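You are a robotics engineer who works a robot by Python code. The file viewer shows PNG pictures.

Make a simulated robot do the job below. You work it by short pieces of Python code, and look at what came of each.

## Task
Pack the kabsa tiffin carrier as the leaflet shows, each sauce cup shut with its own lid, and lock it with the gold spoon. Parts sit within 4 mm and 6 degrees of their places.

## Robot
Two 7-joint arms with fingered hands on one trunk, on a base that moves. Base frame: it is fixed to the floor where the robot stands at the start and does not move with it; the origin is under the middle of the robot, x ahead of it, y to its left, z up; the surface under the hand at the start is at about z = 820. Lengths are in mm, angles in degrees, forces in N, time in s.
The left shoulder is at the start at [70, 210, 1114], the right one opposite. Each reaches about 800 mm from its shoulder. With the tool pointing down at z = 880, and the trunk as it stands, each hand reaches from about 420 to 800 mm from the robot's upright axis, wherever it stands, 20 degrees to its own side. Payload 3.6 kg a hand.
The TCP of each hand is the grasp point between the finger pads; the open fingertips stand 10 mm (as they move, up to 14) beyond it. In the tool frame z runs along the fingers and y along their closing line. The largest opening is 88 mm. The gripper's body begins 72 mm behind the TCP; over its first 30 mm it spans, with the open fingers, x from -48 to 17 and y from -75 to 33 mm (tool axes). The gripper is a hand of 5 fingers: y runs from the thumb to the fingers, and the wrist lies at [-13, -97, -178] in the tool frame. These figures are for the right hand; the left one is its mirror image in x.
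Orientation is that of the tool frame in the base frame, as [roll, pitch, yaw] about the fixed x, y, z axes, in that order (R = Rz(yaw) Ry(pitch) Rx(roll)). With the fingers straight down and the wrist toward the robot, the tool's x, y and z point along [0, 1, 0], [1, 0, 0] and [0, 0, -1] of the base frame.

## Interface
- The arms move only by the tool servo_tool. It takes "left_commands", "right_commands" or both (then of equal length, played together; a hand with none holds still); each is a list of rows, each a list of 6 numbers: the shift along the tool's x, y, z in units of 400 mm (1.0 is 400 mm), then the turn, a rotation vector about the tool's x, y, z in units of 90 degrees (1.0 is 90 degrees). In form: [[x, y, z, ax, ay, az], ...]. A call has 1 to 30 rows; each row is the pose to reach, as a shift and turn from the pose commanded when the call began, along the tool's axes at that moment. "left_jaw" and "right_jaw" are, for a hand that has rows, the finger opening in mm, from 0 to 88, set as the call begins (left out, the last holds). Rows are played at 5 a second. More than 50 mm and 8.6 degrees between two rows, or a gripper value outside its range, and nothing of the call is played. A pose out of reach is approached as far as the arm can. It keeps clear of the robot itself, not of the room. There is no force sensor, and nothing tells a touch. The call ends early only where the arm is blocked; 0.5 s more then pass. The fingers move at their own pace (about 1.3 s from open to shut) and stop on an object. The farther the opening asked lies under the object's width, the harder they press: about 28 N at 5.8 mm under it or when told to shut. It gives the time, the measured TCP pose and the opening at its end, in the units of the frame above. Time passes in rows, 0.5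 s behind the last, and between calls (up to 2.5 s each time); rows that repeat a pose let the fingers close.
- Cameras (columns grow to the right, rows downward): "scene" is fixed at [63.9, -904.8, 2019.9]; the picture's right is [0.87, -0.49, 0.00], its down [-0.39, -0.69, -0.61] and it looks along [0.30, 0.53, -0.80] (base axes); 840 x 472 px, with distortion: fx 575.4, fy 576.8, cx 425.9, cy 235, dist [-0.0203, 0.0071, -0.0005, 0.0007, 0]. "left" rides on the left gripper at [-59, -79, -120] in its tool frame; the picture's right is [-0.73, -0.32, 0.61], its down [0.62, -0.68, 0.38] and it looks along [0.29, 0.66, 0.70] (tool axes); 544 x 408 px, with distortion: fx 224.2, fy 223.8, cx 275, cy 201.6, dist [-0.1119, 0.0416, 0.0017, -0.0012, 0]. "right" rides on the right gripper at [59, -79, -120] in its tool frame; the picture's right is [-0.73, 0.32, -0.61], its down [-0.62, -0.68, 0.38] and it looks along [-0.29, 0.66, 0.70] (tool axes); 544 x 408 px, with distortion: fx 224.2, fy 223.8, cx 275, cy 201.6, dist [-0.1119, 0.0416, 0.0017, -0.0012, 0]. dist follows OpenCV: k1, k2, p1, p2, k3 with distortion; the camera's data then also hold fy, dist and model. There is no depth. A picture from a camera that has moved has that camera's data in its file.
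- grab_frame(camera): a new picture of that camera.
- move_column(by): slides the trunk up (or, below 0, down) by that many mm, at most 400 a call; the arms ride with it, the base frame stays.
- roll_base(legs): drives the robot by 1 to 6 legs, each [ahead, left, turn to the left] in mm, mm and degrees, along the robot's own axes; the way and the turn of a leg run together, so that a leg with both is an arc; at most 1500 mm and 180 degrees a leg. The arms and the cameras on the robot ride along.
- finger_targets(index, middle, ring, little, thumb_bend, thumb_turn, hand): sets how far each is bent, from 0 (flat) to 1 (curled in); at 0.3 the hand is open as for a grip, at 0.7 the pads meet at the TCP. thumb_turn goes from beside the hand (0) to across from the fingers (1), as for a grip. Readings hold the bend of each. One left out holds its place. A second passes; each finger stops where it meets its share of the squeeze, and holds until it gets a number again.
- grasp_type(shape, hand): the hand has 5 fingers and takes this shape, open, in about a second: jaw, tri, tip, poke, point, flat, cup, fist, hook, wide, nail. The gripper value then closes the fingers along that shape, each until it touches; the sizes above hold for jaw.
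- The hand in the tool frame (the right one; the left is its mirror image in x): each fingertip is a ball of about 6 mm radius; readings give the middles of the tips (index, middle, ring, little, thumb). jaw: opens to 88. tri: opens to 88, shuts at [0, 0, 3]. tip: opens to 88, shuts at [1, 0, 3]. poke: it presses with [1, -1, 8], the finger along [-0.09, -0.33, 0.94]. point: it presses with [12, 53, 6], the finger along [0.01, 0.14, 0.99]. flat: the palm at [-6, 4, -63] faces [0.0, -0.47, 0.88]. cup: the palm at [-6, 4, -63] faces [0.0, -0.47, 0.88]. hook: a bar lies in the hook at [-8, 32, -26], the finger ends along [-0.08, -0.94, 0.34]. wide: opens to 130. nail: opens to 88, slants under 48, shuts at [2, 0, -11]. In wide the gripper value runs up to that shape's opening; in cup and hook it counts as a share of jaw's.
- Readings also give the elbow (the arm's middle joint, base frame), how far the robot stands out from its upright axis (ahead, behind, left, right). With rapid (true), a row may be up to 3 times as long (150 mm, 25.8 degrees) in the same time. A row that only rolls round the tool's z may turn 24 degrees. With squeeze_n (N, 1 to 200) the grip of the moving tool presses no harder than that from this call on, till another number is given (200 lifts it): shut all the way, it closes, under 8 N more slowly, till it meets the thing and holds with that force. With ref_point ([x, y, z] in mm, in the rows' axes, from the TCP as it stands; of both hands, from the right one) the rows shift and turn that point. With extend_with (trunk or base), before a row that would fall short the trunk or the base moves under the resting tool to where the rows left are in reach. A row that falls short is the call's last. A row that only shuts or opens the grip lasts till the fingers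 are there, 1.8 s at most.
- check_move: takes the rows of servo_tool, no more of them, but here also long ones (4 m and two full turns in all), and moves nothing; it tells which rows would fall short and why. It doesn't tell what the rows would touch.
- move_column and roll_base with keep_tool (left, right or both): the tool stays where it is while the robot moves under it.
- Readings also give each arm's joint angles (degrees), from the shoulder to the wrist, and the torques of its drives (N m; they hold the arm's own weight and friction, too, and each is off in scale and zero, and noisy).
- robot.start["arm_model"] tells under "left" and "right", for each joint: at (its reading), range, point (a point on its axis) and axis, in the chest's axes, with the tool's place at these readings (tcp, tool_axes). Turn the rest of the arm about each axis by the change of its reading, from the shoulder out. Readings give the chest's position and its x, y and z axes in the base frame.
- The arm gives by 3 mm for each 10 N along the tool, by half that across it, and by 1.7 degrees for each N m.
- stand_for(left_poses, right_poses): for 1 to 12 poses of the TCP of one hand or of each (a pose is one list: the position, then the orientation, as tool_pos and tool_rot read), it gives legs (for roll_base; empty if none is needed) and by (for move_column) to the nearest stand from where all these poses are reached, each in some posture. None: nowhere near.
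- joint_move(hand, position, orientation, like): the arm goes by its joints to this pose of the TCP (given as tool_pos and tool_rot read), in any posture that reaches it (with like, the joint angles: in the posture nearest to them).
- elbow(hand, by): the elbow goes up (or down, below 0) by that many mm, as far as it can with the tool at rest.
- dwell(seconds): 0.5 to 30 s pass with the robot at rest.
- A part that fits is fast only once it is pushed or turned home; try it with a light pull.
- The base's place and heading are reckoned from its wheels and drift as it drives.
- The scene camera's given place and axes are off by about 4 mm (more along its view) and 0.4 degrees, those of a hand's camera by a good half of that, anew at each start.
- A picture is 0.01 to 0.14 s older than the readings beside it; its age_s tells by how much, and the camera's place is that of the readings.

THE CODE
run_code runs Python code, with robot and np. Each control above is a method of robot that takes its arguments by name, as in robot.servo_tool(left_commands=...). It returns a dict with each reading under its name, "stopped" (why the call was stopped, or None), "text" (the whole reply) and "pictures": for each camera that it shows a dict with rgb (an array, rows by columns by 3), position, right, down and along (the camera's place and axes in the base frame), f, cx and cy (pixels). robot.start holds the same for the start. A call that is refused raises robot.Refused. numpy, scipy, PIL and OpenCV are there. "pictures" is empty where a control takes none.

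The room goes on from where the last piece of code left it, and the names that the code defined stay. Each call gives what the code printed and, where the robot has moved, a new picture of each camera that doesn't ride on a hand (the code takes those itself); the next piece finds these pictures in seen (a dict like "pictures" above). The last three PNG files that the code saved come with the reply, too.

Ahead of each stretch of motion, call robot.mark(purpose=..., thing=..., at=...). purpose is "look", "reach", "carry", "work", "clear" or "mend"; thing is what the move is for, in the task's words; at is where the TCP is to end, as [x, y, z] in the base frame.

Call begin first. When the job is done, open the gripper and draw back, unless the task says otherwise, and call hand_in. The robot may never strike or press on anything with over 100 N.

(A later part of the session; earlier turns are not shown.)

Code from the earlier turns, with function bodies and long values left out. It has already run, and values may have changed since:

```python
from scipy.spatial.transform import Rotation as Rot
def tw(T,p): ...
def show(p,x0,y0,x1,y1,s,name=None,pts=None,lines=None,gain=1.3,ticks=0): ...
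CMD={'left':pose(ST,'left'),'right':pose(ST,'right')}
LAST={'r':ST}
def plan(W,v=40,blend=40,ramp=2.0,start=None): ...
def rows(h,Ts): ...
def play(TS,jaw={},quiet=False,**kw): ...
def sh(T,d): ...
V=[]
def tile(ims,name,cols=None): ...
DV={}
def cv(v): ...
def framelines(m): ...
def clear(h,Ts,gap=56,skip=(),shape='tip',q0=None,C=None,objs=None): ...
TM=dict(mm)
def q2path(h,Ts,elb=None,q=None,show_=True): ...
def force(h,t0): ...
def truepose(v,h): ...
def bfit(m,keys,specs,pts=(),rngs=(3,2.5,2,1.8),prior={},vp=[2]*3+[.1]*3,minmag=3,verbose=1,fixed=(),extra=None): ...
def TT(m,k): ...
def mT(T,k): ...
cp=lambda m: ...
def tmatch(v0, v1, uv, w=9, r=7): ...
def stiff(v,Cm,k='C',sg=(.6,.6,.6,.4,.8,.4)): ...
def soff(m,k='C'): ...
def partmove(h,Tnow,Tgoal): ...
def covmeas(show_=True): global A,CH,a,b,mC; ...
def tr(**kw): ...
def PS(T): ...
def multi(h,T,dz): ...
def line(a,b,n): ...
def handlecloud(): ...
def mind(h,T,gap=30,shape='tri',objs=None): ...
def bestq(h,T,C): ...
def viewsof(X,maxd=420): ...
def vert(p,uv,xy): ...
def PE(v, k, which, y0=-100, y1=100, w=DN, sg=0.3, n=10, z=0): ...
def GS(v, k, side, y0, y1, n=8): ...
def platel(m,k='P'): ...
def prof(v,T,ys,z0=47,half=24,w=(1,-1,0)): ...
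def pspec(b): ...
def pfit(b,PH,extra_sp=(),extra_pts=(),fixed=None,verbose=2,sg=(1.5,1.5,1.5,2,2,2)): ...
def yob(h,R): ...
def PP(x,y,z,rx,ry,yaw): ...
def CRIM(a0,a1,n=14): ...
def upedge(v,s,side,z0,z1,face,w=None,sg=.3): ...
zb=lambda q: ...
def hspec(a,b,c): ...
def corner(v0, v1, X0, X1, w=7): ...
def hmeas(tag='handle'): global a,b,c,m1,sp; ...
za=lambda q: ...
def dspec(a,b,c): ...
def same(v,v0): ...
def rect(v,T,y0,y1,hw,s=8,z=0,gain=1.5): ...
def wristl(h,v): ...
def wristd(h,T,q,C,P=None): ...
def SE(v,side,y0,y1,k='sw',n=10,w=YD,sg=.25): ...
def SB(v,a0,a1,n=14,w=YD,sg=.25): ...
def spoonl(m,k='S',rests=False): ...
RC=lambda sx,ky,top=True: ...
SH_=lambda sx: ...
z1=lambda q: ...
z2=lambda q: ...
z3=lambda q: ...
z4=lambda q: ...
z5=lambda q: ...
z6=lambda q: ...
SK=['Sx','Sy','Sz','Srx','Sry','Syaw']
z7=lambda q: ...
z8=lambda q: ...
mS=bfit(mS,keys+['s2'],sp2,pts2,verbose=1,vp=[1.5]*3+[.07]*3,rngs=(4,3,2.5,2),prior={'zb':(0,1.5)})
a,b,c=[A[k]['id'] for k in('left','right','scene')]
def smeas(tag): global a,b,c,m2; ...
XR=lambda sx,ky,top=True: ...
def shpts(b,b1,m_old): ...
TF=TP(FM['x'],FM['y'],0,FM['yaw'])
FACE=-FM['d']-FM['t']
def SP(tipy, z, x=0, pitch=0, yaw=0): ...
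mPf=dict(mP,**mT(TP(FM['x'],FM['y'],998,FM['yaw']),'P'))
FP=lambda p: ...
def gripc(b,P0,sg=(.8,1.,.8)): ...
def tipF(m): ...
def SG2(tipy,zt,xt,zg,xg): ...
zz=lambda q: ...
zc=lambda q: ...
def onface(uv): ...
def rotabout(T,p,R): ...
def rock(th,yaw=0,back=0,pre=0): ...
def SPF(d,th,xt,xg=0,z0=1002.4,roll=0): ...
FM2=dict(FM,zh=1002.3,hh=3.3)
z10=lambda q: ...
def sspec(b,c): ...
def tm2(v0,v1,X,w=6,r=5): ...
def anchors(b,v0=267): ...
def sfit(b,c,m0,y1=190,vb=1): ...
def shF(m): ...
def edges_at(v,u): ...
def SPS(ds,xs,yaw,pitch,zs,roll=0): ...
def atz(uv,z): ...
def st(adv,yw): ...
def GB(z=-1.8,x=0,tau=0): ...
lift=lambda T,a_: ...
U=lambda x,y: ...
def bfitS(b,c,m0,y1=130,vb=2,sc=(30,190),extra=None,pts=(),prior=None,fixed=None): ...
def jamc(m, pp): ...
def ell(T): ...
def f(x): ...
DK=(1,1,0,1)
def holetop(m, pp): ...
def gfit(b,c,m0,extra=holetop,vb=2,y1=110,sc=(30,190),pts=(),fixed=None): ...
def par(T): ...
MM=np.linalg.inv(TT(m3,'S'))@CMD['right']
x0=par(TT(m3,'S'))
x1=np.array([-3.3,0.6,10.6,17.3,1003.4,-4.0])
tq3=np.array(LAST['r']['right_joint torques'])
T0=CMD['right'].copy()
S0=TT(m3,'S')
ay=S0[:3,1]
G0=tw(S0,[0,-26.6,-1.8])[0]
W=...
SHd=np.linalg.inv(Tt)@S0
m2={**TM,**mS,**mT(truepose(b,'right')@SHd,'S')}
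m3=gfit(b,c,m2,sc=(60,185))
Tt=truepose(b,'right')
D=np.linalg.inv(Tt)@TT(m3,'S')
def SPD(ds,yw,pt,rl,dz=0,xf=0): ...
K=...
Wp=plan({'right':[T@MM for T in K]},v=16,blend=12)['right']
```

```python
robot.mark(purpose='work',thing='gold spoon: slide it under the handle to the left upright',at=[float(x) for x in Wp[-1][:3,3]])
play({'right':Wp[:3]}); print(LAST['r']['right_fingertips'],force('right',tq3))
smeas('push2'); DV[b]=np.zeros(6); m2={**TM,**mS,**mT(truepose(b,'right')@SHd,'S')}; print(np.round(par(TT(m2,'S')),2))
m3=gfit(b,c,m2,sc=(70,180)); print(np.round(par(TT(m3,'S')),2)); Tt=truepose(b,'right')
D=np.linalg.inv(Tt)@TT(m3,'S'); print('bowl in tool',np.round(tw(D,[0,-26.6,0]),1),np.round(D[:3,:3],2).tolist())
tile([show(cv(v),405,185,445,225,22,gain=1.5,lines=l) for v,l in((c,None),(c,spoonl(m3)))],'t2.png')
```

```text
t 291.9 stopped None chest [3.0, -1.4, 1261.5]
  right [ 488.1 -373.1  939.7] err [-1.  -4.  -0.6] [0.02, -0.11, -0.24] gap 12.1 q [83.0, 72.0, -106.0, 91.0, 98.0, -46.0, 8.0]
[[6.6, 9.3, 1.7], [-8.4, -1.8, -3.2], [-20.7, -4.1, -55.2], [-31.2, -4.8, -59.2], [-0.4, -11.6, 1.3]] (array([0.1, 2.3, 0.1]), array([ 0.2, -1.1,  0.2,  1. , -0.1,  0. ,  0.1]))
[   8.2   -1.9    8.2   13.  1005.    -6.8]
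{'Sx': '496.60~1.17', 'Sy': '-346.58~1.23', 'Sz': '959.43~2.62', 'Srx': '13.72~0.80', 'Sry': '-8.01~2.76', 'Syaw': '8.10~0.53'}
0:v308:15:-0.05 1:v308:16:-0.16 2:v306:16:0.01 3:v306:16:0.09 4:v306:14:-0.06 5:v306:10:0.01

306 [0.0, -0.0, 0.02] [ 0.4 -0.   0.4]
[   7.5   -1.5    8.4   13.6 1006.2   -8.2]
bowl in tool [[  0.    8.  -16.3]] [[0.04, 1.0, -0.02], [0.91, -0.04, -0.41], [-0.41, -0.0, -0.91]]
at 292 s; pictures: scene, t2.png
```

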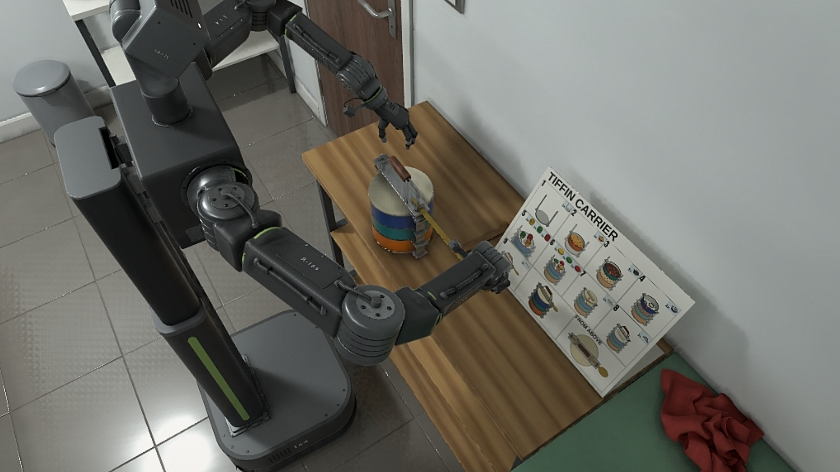

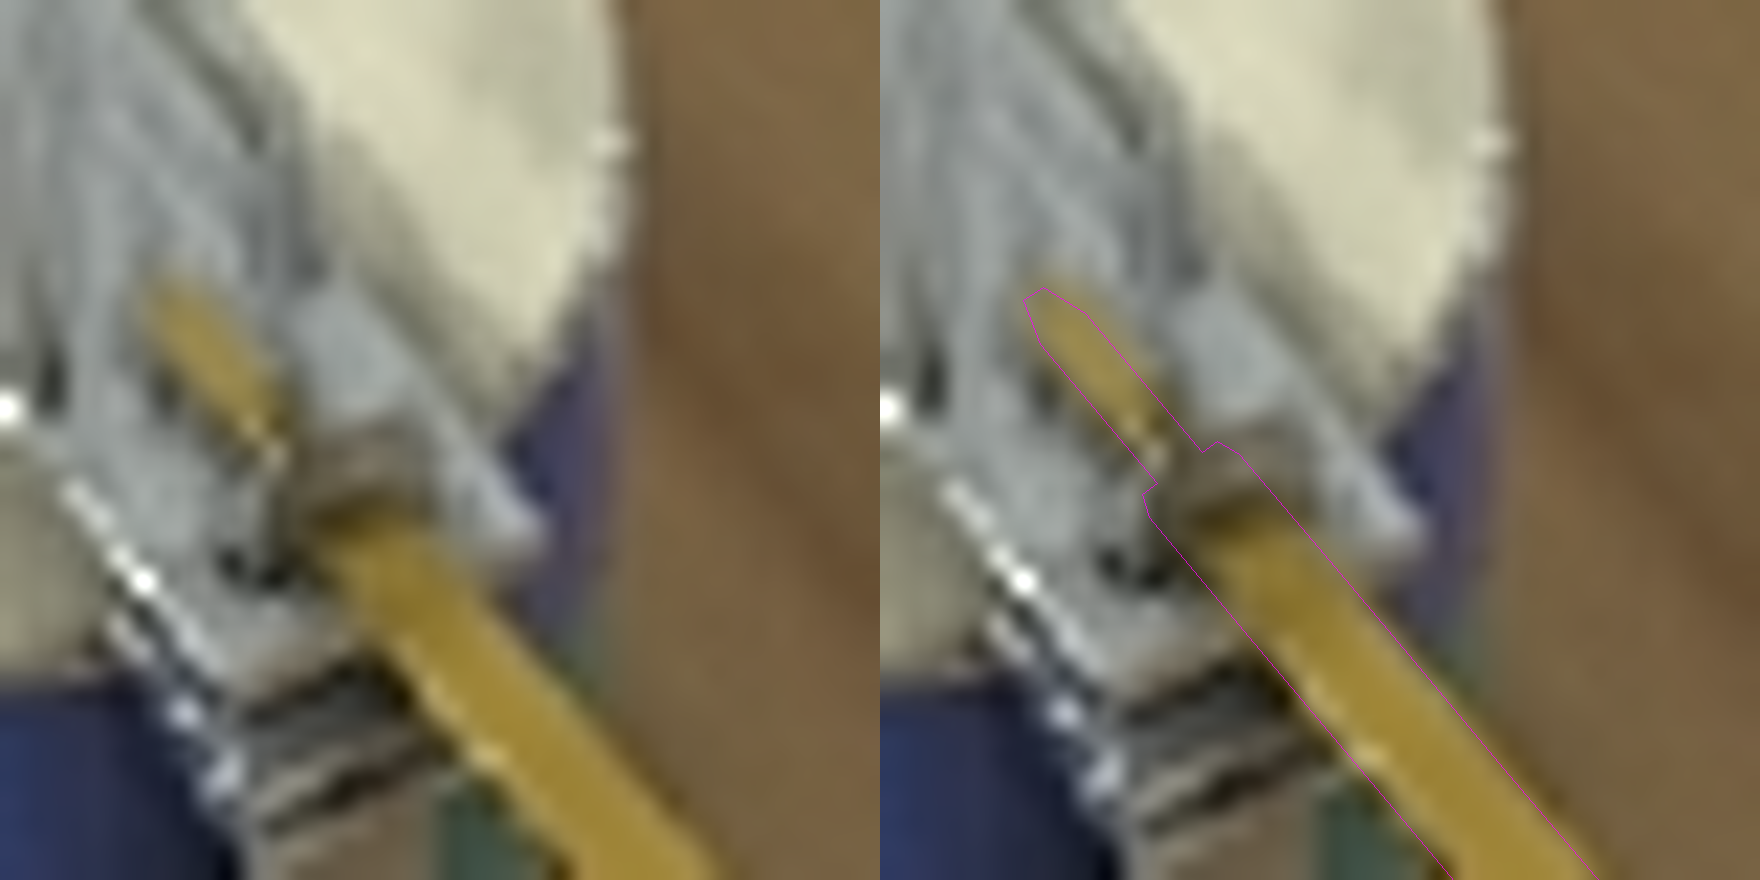

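```python
play({'right':Wp[3:]}); print(LAST['r']['right_fingertips'],force('right',tq3))
smeas('slid'); DV[b]=np.zeros(6); m2={**TM,**mS,**mT(truepose(b,'right')@SHd,'S')}; print(np.round(par(TT(m2,'S')),2))
tile([show(cv(b),0,0,400,320,2.5 if False else 3,gain=1.3,lines=spoonl(m2)),show(cv(a),290,0,470,230,4,gain=1.2,lines=spoonl(m2))],'t1.png')
show(cv(c),360,140,480,260,8,gain=1.3,lines=spoonl(m2)).save('t2.png')
```

```text
t 294.8 stopped None chest [3.4, -0.8, 1262.0]
  right [ 456.8 -238.3  987.7] err [-0.3 -1.2  0.5] [0.31, -0.2, -0.03] gap 12.0 q [90.0, 63.0, -105.0, 119.0, 66.0, -66.0, 61.0]
[[6.6, 9.3, 1.7], [-8.4, -1.8, -3.2], [-20.7, -4.1, -55.2], [-31.2, -5.4, -60.2], [-0.4, -11.6, 1.3]] (array([ 1.7,  4.6, -1.8]), array([-0.2, -2.2,  0.3,  0.9, -0.4,  0.1, -0.1]))
[ 151.5   -2.3    0.8    0.7 1004.1   -5.4]
at 295 s; pictures: scene, t2.png
```

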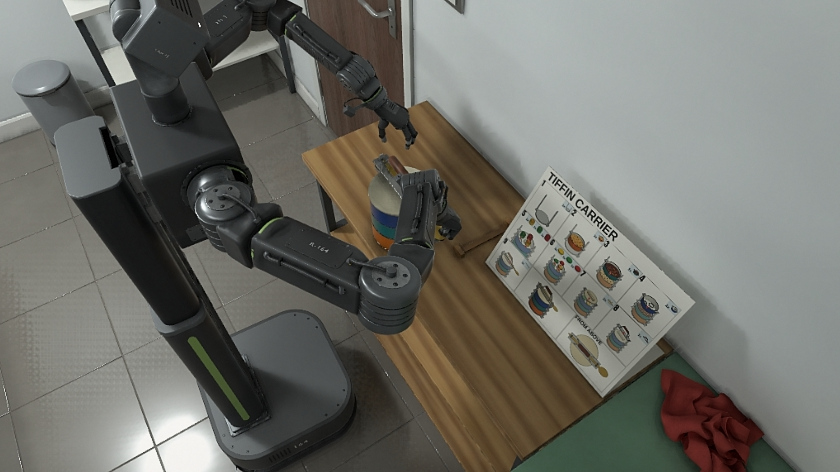

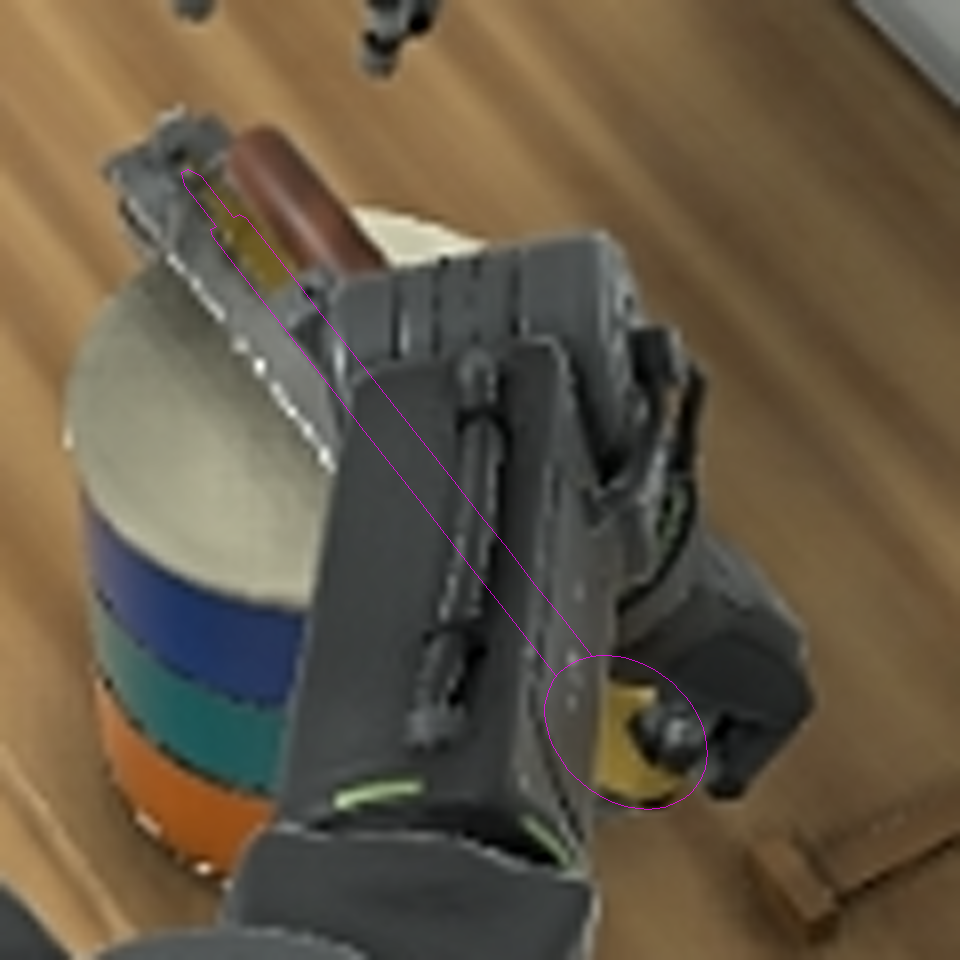

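```python
tile([show(cv(a),330,0,460,200,7,gain=1.4),show(cv(a),330,0,460,200,7,gain=1.4,lines=spoonl(m2)+framelines(FM2))],'t1.png')
show(cv(b),0,0,400,320,4,gain=1.3,lines=spoonl(m2)+framelines(FM2)).save('t2.png')
```

```text
at 295 s; pictures: t1.png, t2.png
```

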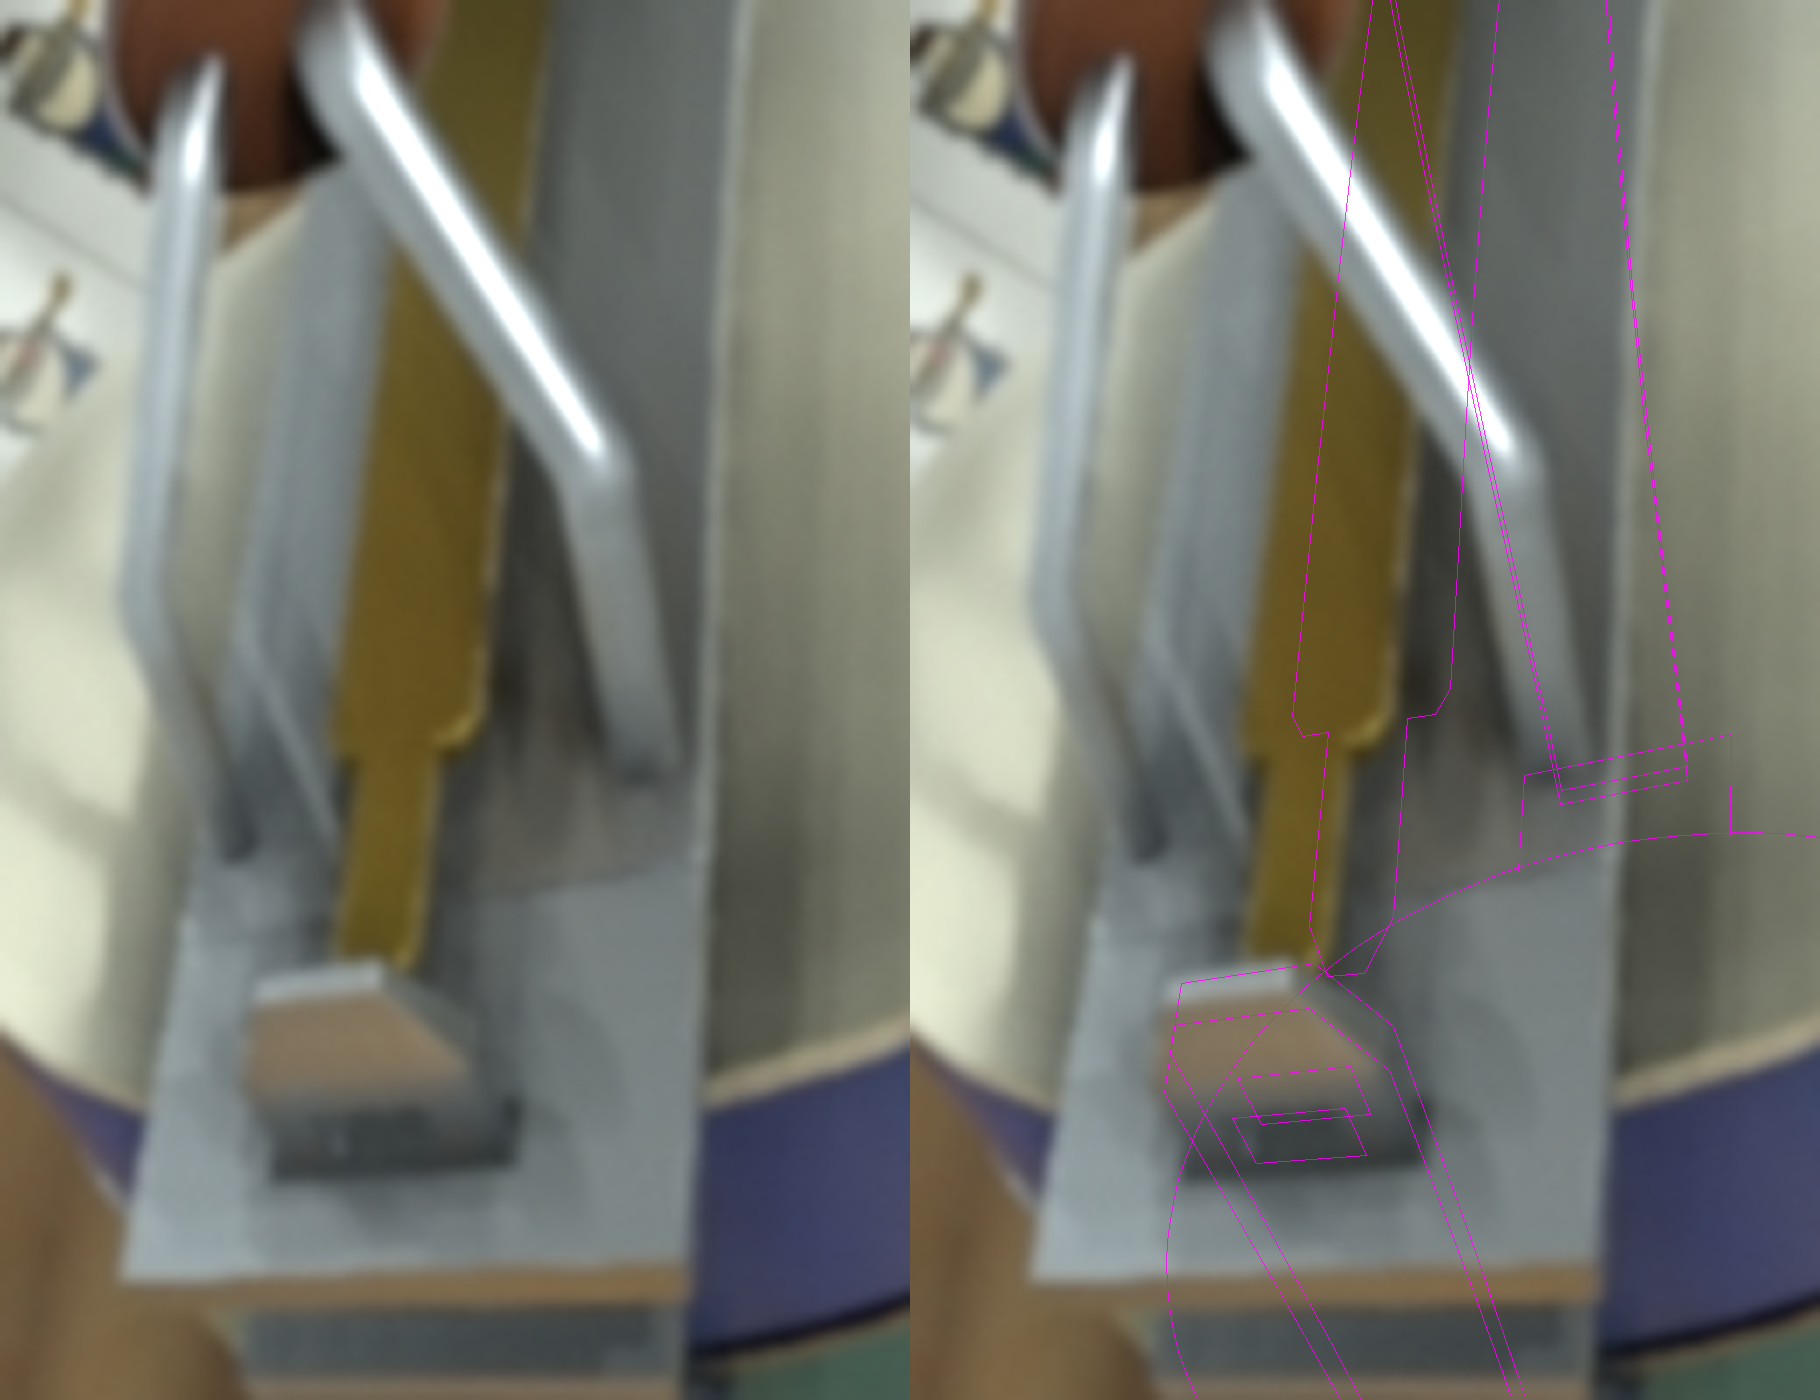

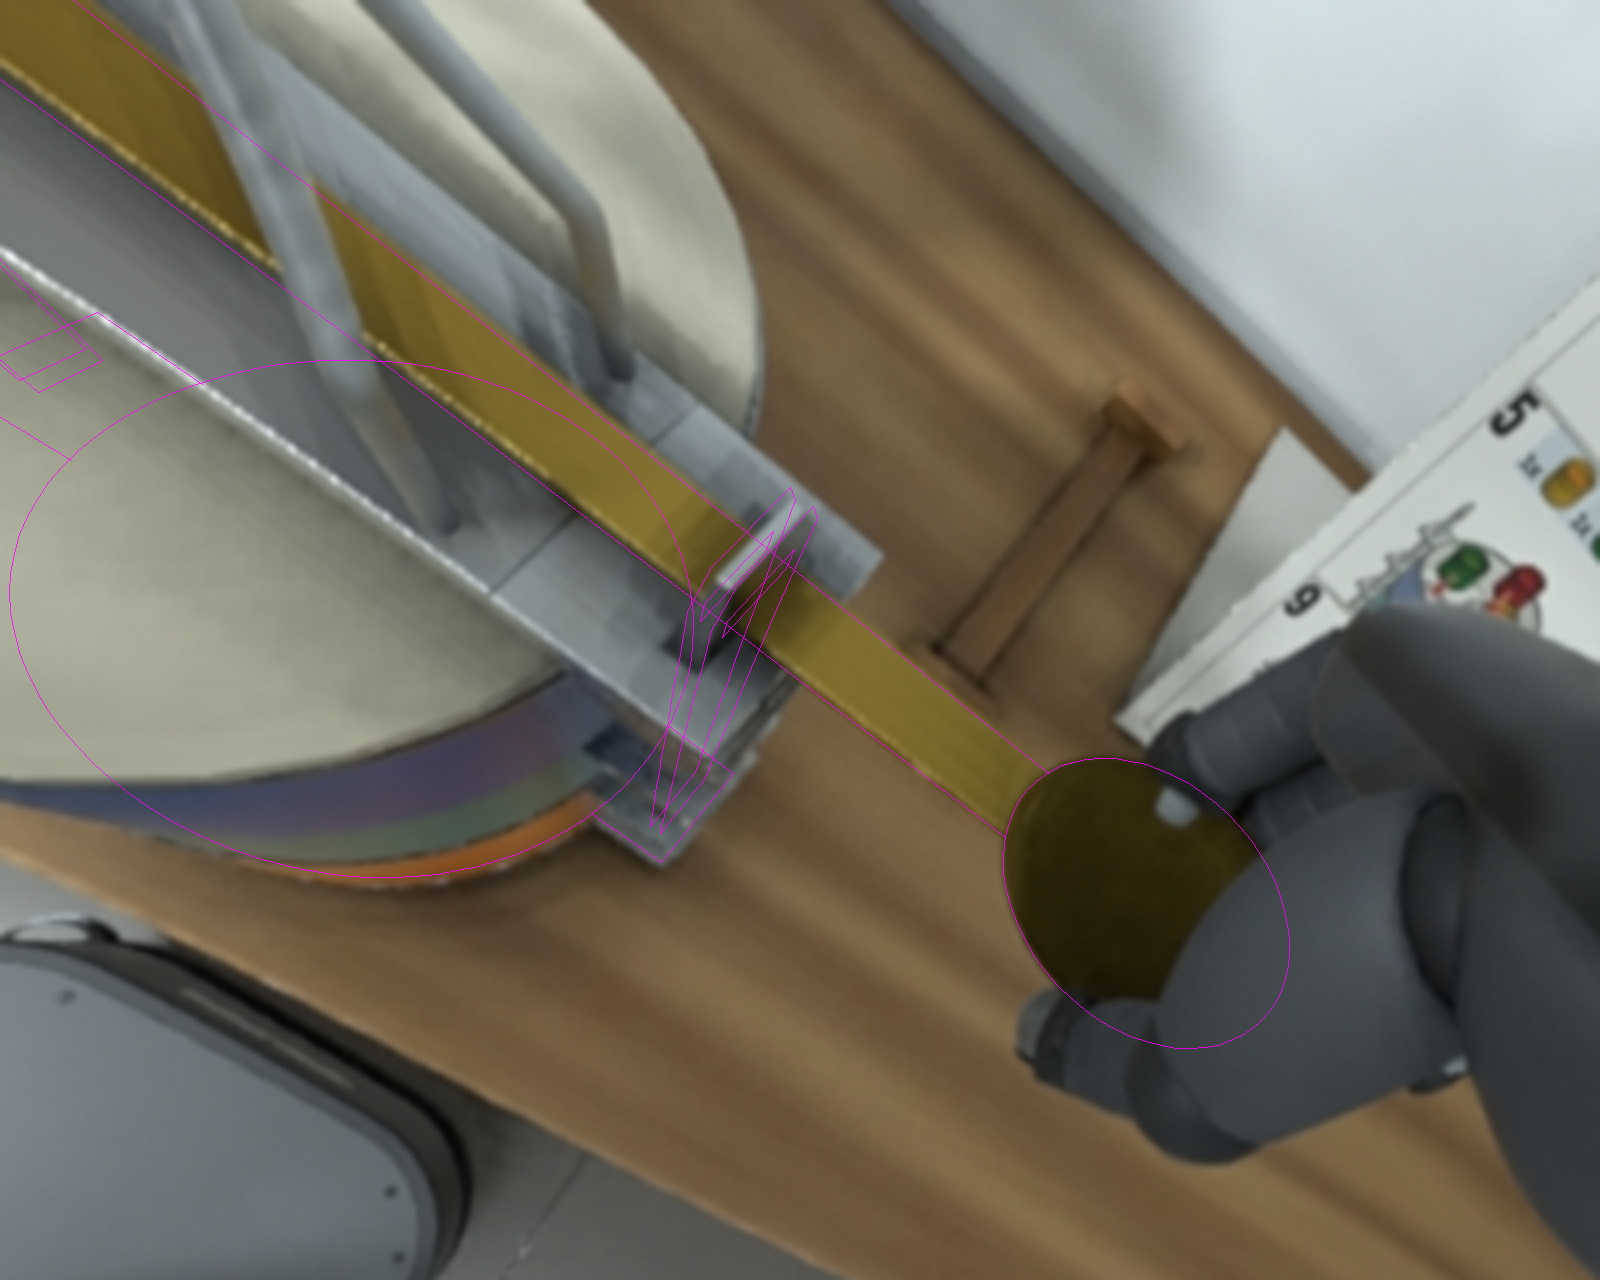

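```python
for v in (211,268,280,a):
    print(v,V[v]['cam'],V[v]['tag'],np.round(tw(np.linalg.inv(TF),cv(v)['position'])[0],1),np.round(V[v]['position'],1),[np.round(tmatch(268,v,np.array(u),w=7,r=5)[0]-u,1).tolist() for u in ([375,141],[290,112],[420,246],[300,30])])
tile([show(cv(v),350,120,420,190,12,gain=1.5,lines=l) for v in (268,a) for l in (None,framelines(FM2))],'t1.png',cols=2)
```

```text
211 left handle [ -32.8  162.5 1105.9] [ 426.2   92.2 1106.2] [[1.8, 3.7], [0.0, -0.5], [0.0, -0.8], [0.3, -0.3]]
268 left shoulder 2 [ -32.2  160.9 1106.5] [ 425.5   91.  1106.2] [[0.0, 0.0], [0.0, 0.0], [0.0, 0.0], [0.0, 0.0]]
280 left sh6 [ -32.2  160.9 1106.5] [ 425.9   90.9 1106.1] [[0.7, 0.7], [0.0, 0.0], [-1.8, 0.3], [-0.2, 0.0]]
310 left slid [ -32.2  160.9 1106.5] [ 425.3   90.7 1105.8] [[-4.0, 0.5], [0.0, 0.0], [0.0, -0.2], [0.0, 0.0]]
at 295 s; pictures: t1.png
```

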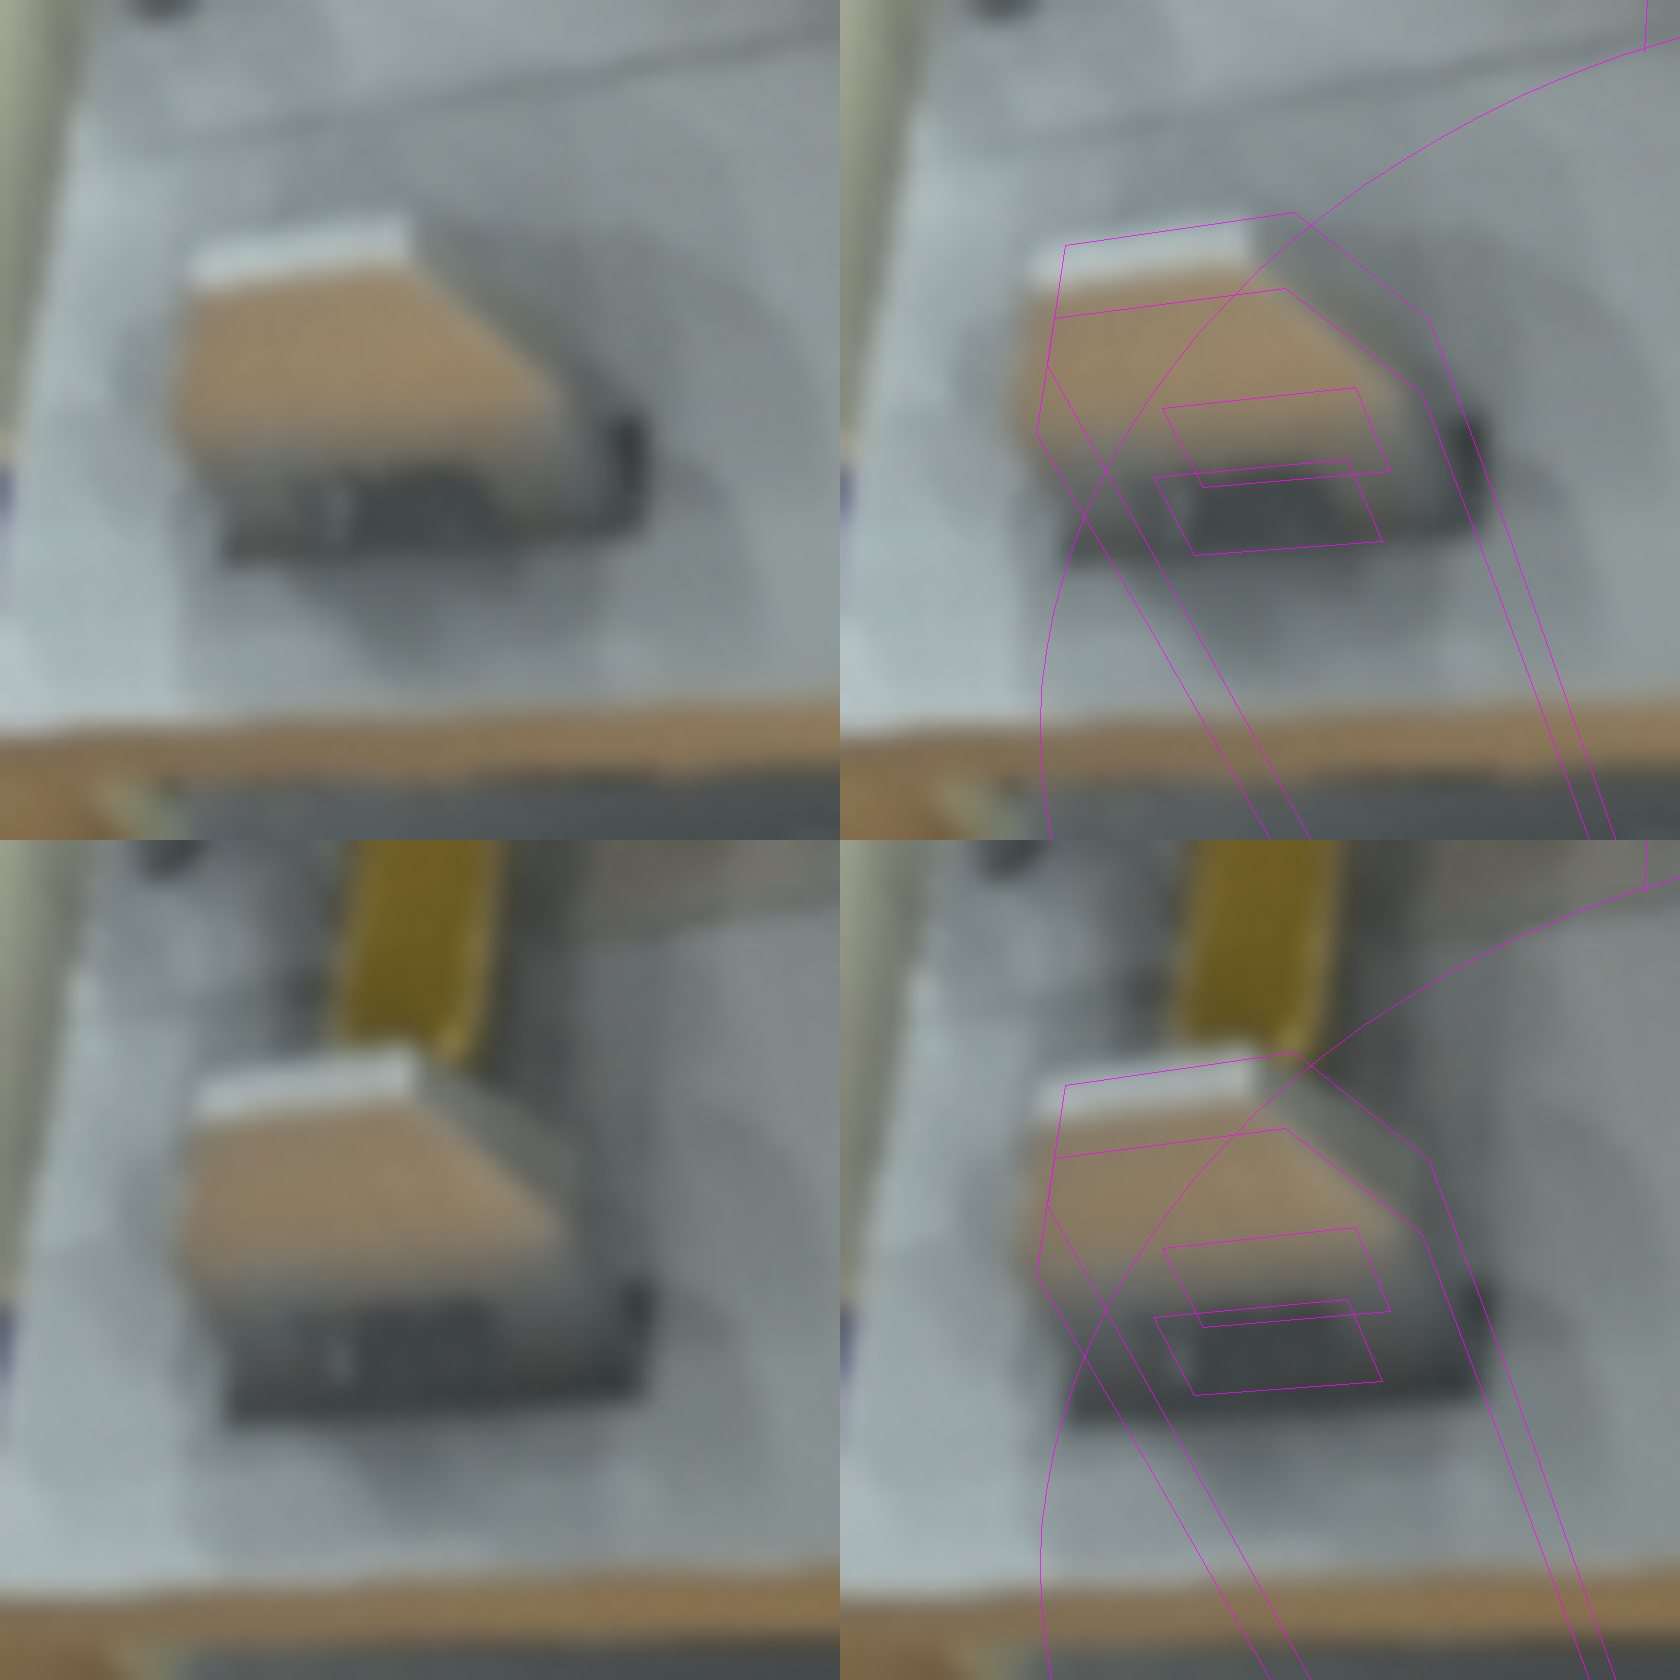

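```python
tile([show(cv(b),150,110,230,190,12,gain=1.5,lines=l) for l in (None,framelines(FM2)[6:]+platel(mPf)[:1])],'t1.png')
tile([show(cv(a),365,90,415,150,16,gain=1.8),show(cv(c),372,148,402,184,27,gain=1.5)],'t2.png')
print(np.round(tw(np.linalg.inv(TF),cv(b)['position'])[0],1))
```

```text
[ -48.6 -112.  1122.4]
at 295 s; pictures: t1.png, t2.png
```

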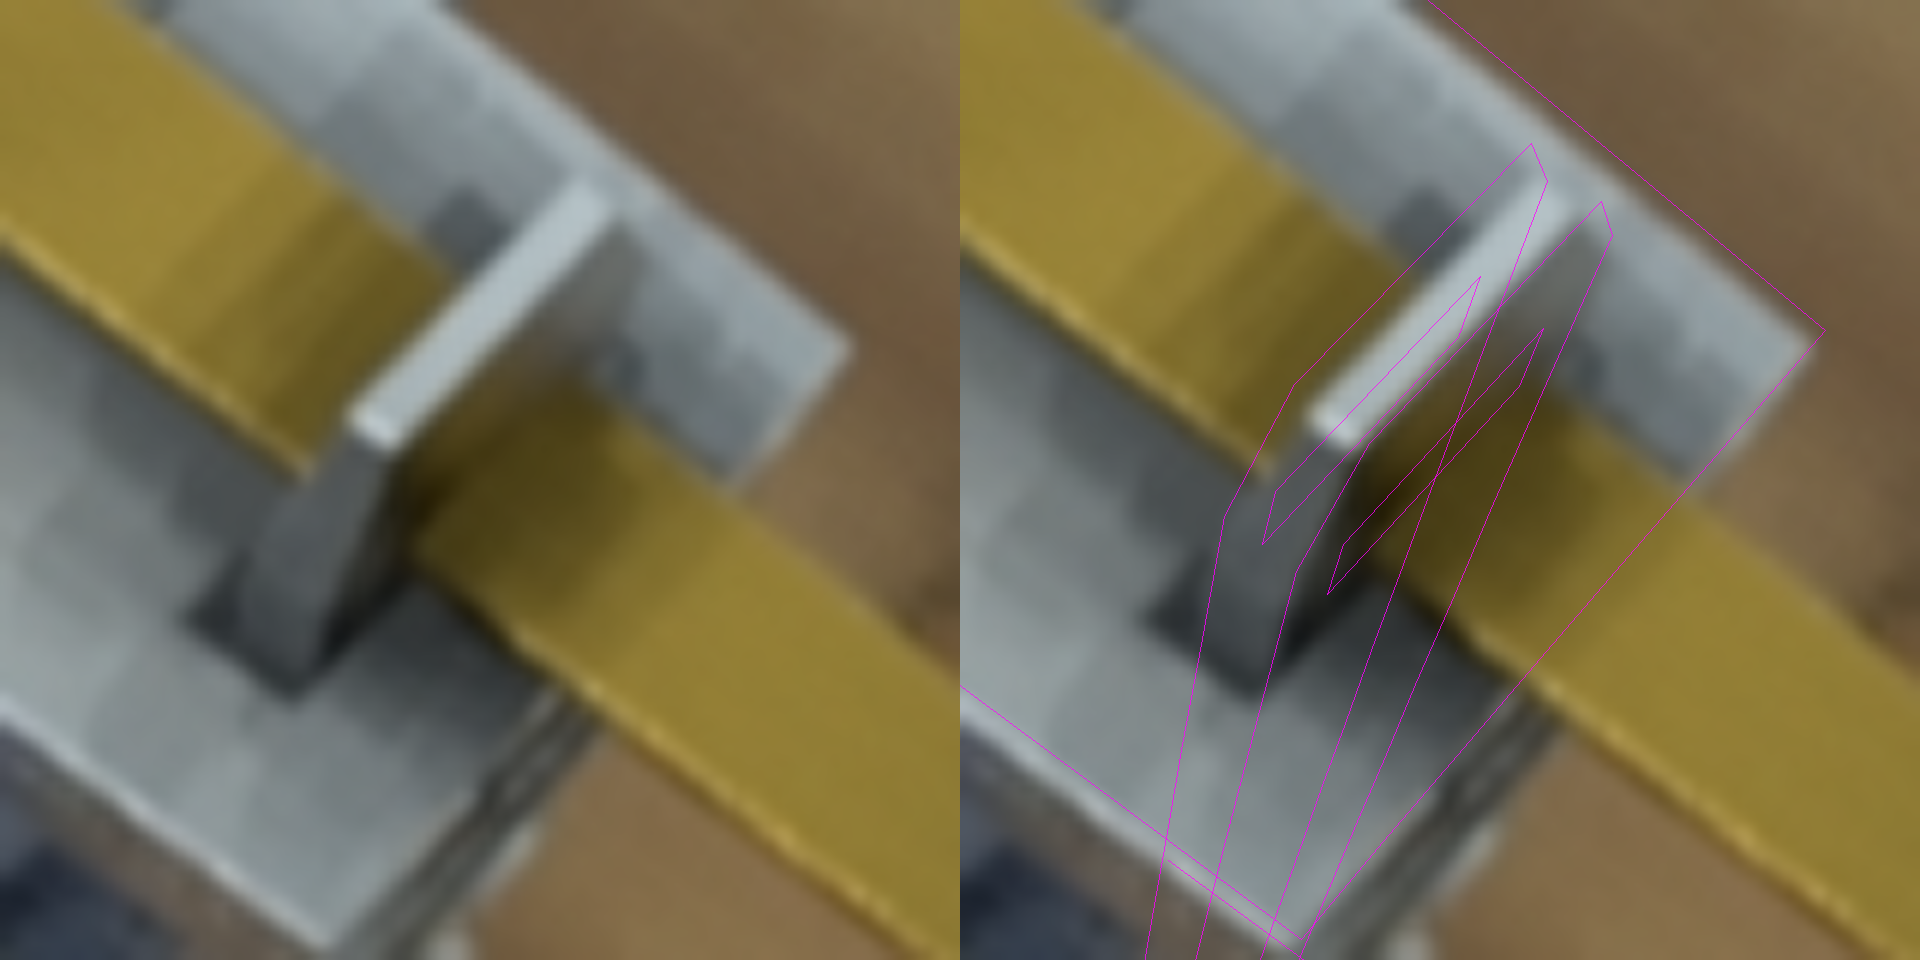

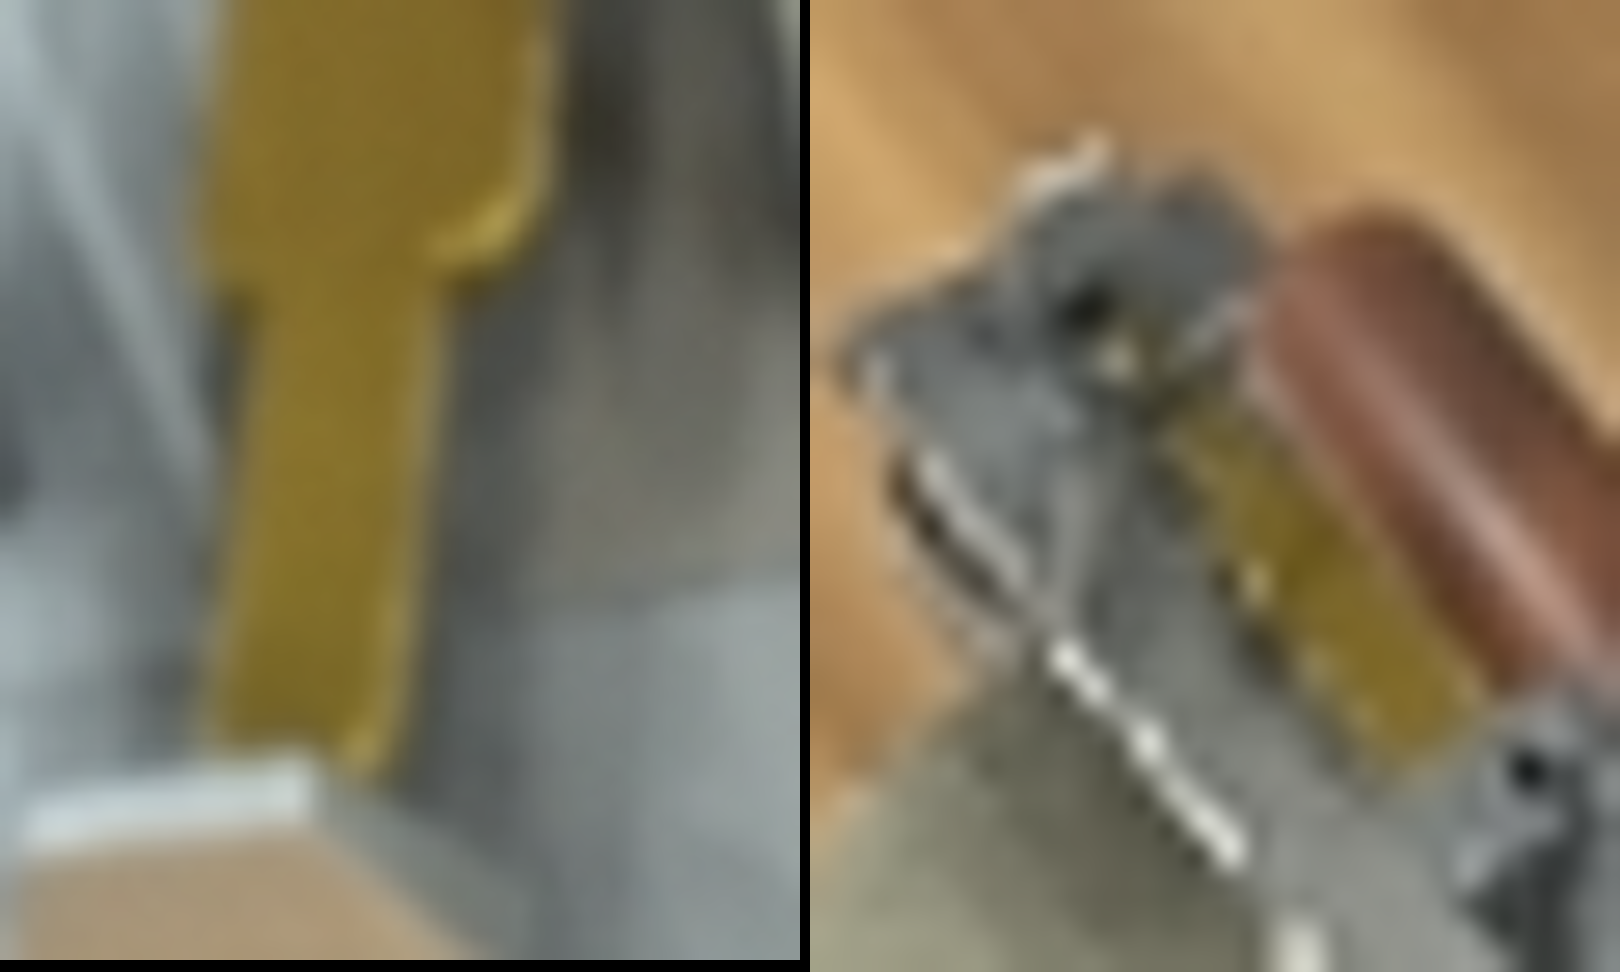

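```python
Ub=lambda x,y:np.array([(x+.5)/12-.5+150,(y+.5)/12-.5+110]); Ua=lambda x,y:np.array([(x+.5)/12-.5+350,(y+.5)/12-.5+120]); Ua2=lambda x,y:np.array([(x+.5)/16-.5+365,(y+.5)/16-.5+90])
dU=FM2['d']
PA=[(a,FP([4.45,dU,1017.8]),Ua(198,265),.4),(a,FP([-4.45,dU,1017.8]),Ua(415,230),.4)]
pts=PA+[(b,FP([7.4,-dU,1017.8]),Ub(598,191),.4),(b,FP([-7.4,-dU,1017.8]),Ub(369,434),.4),(b,FP([-17.6,-100.2,826]),np.array([661,864])/4-.375,.6),
 (a,SH_(1),Ua2(262,292),.5),(a,SH_(-1),Ua2(445,258),.5)]
YG=(1,1,-2,-1)
m2={**m2,**mT(SPS(152,1,0,.3,1003.5,-2),'S')}
def floorc(m,pp):
    D_=np.linalg.inv(TF)@TT(m,'S'); o=D_[:3,3]; u=D_[:3,1]; q=o+u*(FACE-o[1])/u[1]; return [(q[2]-1003.0)/.5]
def lfit(a,b,m0,pts,ya=(135,195),yt=(203,218),yb=(55,80),vb=2):
    return bfit(m0,SK,[SE(a,1,*ya,n=12,w=YG),SE(a,-1,165,195,n=10,w=YG),SE(a,1,*yt,k='tw',n=8,w=YG),SE(a,-1,*yt,k='tw',n=8,w=YG),SE(b,1,4,38,n=10),SE(b,-1,4,38,n=10),SE(b,1,60,100,n=10,w=YG),SE(b,-1,60,100,n=10,w=YG),SB(b,105,170,n=14,w=DK),SB(b,40,75,n=10,w=DK)],pts=pts,rngs=(4,3,2,1.8),prior={'Sry':(-3,3)},verbose=vb,minmag=1.5,extra=floorc,vp=[1.5]*3+[.1]*3)
m3=lfit(a,b,m2,pts); print(np.round(par(TT(m3,'S')),2)); print(tipF(m3))
Tt=truepose(b,'right'); D=np.linalg.inv(Tt)@TT(m3,'S'); print('bowl in tool',np.round(tw(D,[0,-26.6,0]),1),np.round(D[:3,:3],2).tolist())
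tile([show(cv(a),330,60,460,200,7,gain=1.4,lines=spoonl(m3)+framelines(FM2)[2:6]),show(cv(b),100,70,330,270,4,gain=1.3,lines=spoonl(m3)+framelines(FM2)[6:])],'t1.png')
```

```text
{'Sx': '466.94~0.31', 'Sy': '-210.21~0.37', 'Sz': '1003.23~0.62', 'Srx': '-0.26~0.25', 'Sry': '-5.44~1.42', 'Syaw': '1.65~0.10'}
0:v310:12:0.11 1:v310:10:0.18 2:v310:8:-0.52 3:v310:8:-0.33 4:v309:10:-0.35 5:v309:10:0.13 6:v309:10:0.05 7:v309:10:-0.19 8:v309:14:-0.03 9:v309:10:0.01
p0:v310:[-1.0, -0.1] p1:v310:[-0.0, 0.1] p2:v309:[0.1, 0.1] p3:v309:[-0.4, 0.2] p4:v309:[-0.1, 0.4] p5:v310:[0.5, -0.3] p6:v310:[-0.1, 0.2]
309 [-0.04, -0.02, 0.13] [0.8 0.3 0.3]
310 [-0.0, 0.02, 0.03] [ 0.8  1.6 -0.7]
[ 152.4    1.2   -0.1   -0.3 1002.3   -5.4]
tip x 1.3 to face 177.3 ztop 1002.2 | grip x 1.1 ztop 1003.1 | pitch -0.26 roll -5.4 yaw -0.03
bowl in tool [[  1.    6.  -18.7]] [[0.03, 1.0, 0.01], [0.92, -0.02, -0.39], [-0.39, 0.02, -0.92]]
at 295 s; pictures: t1.png
```

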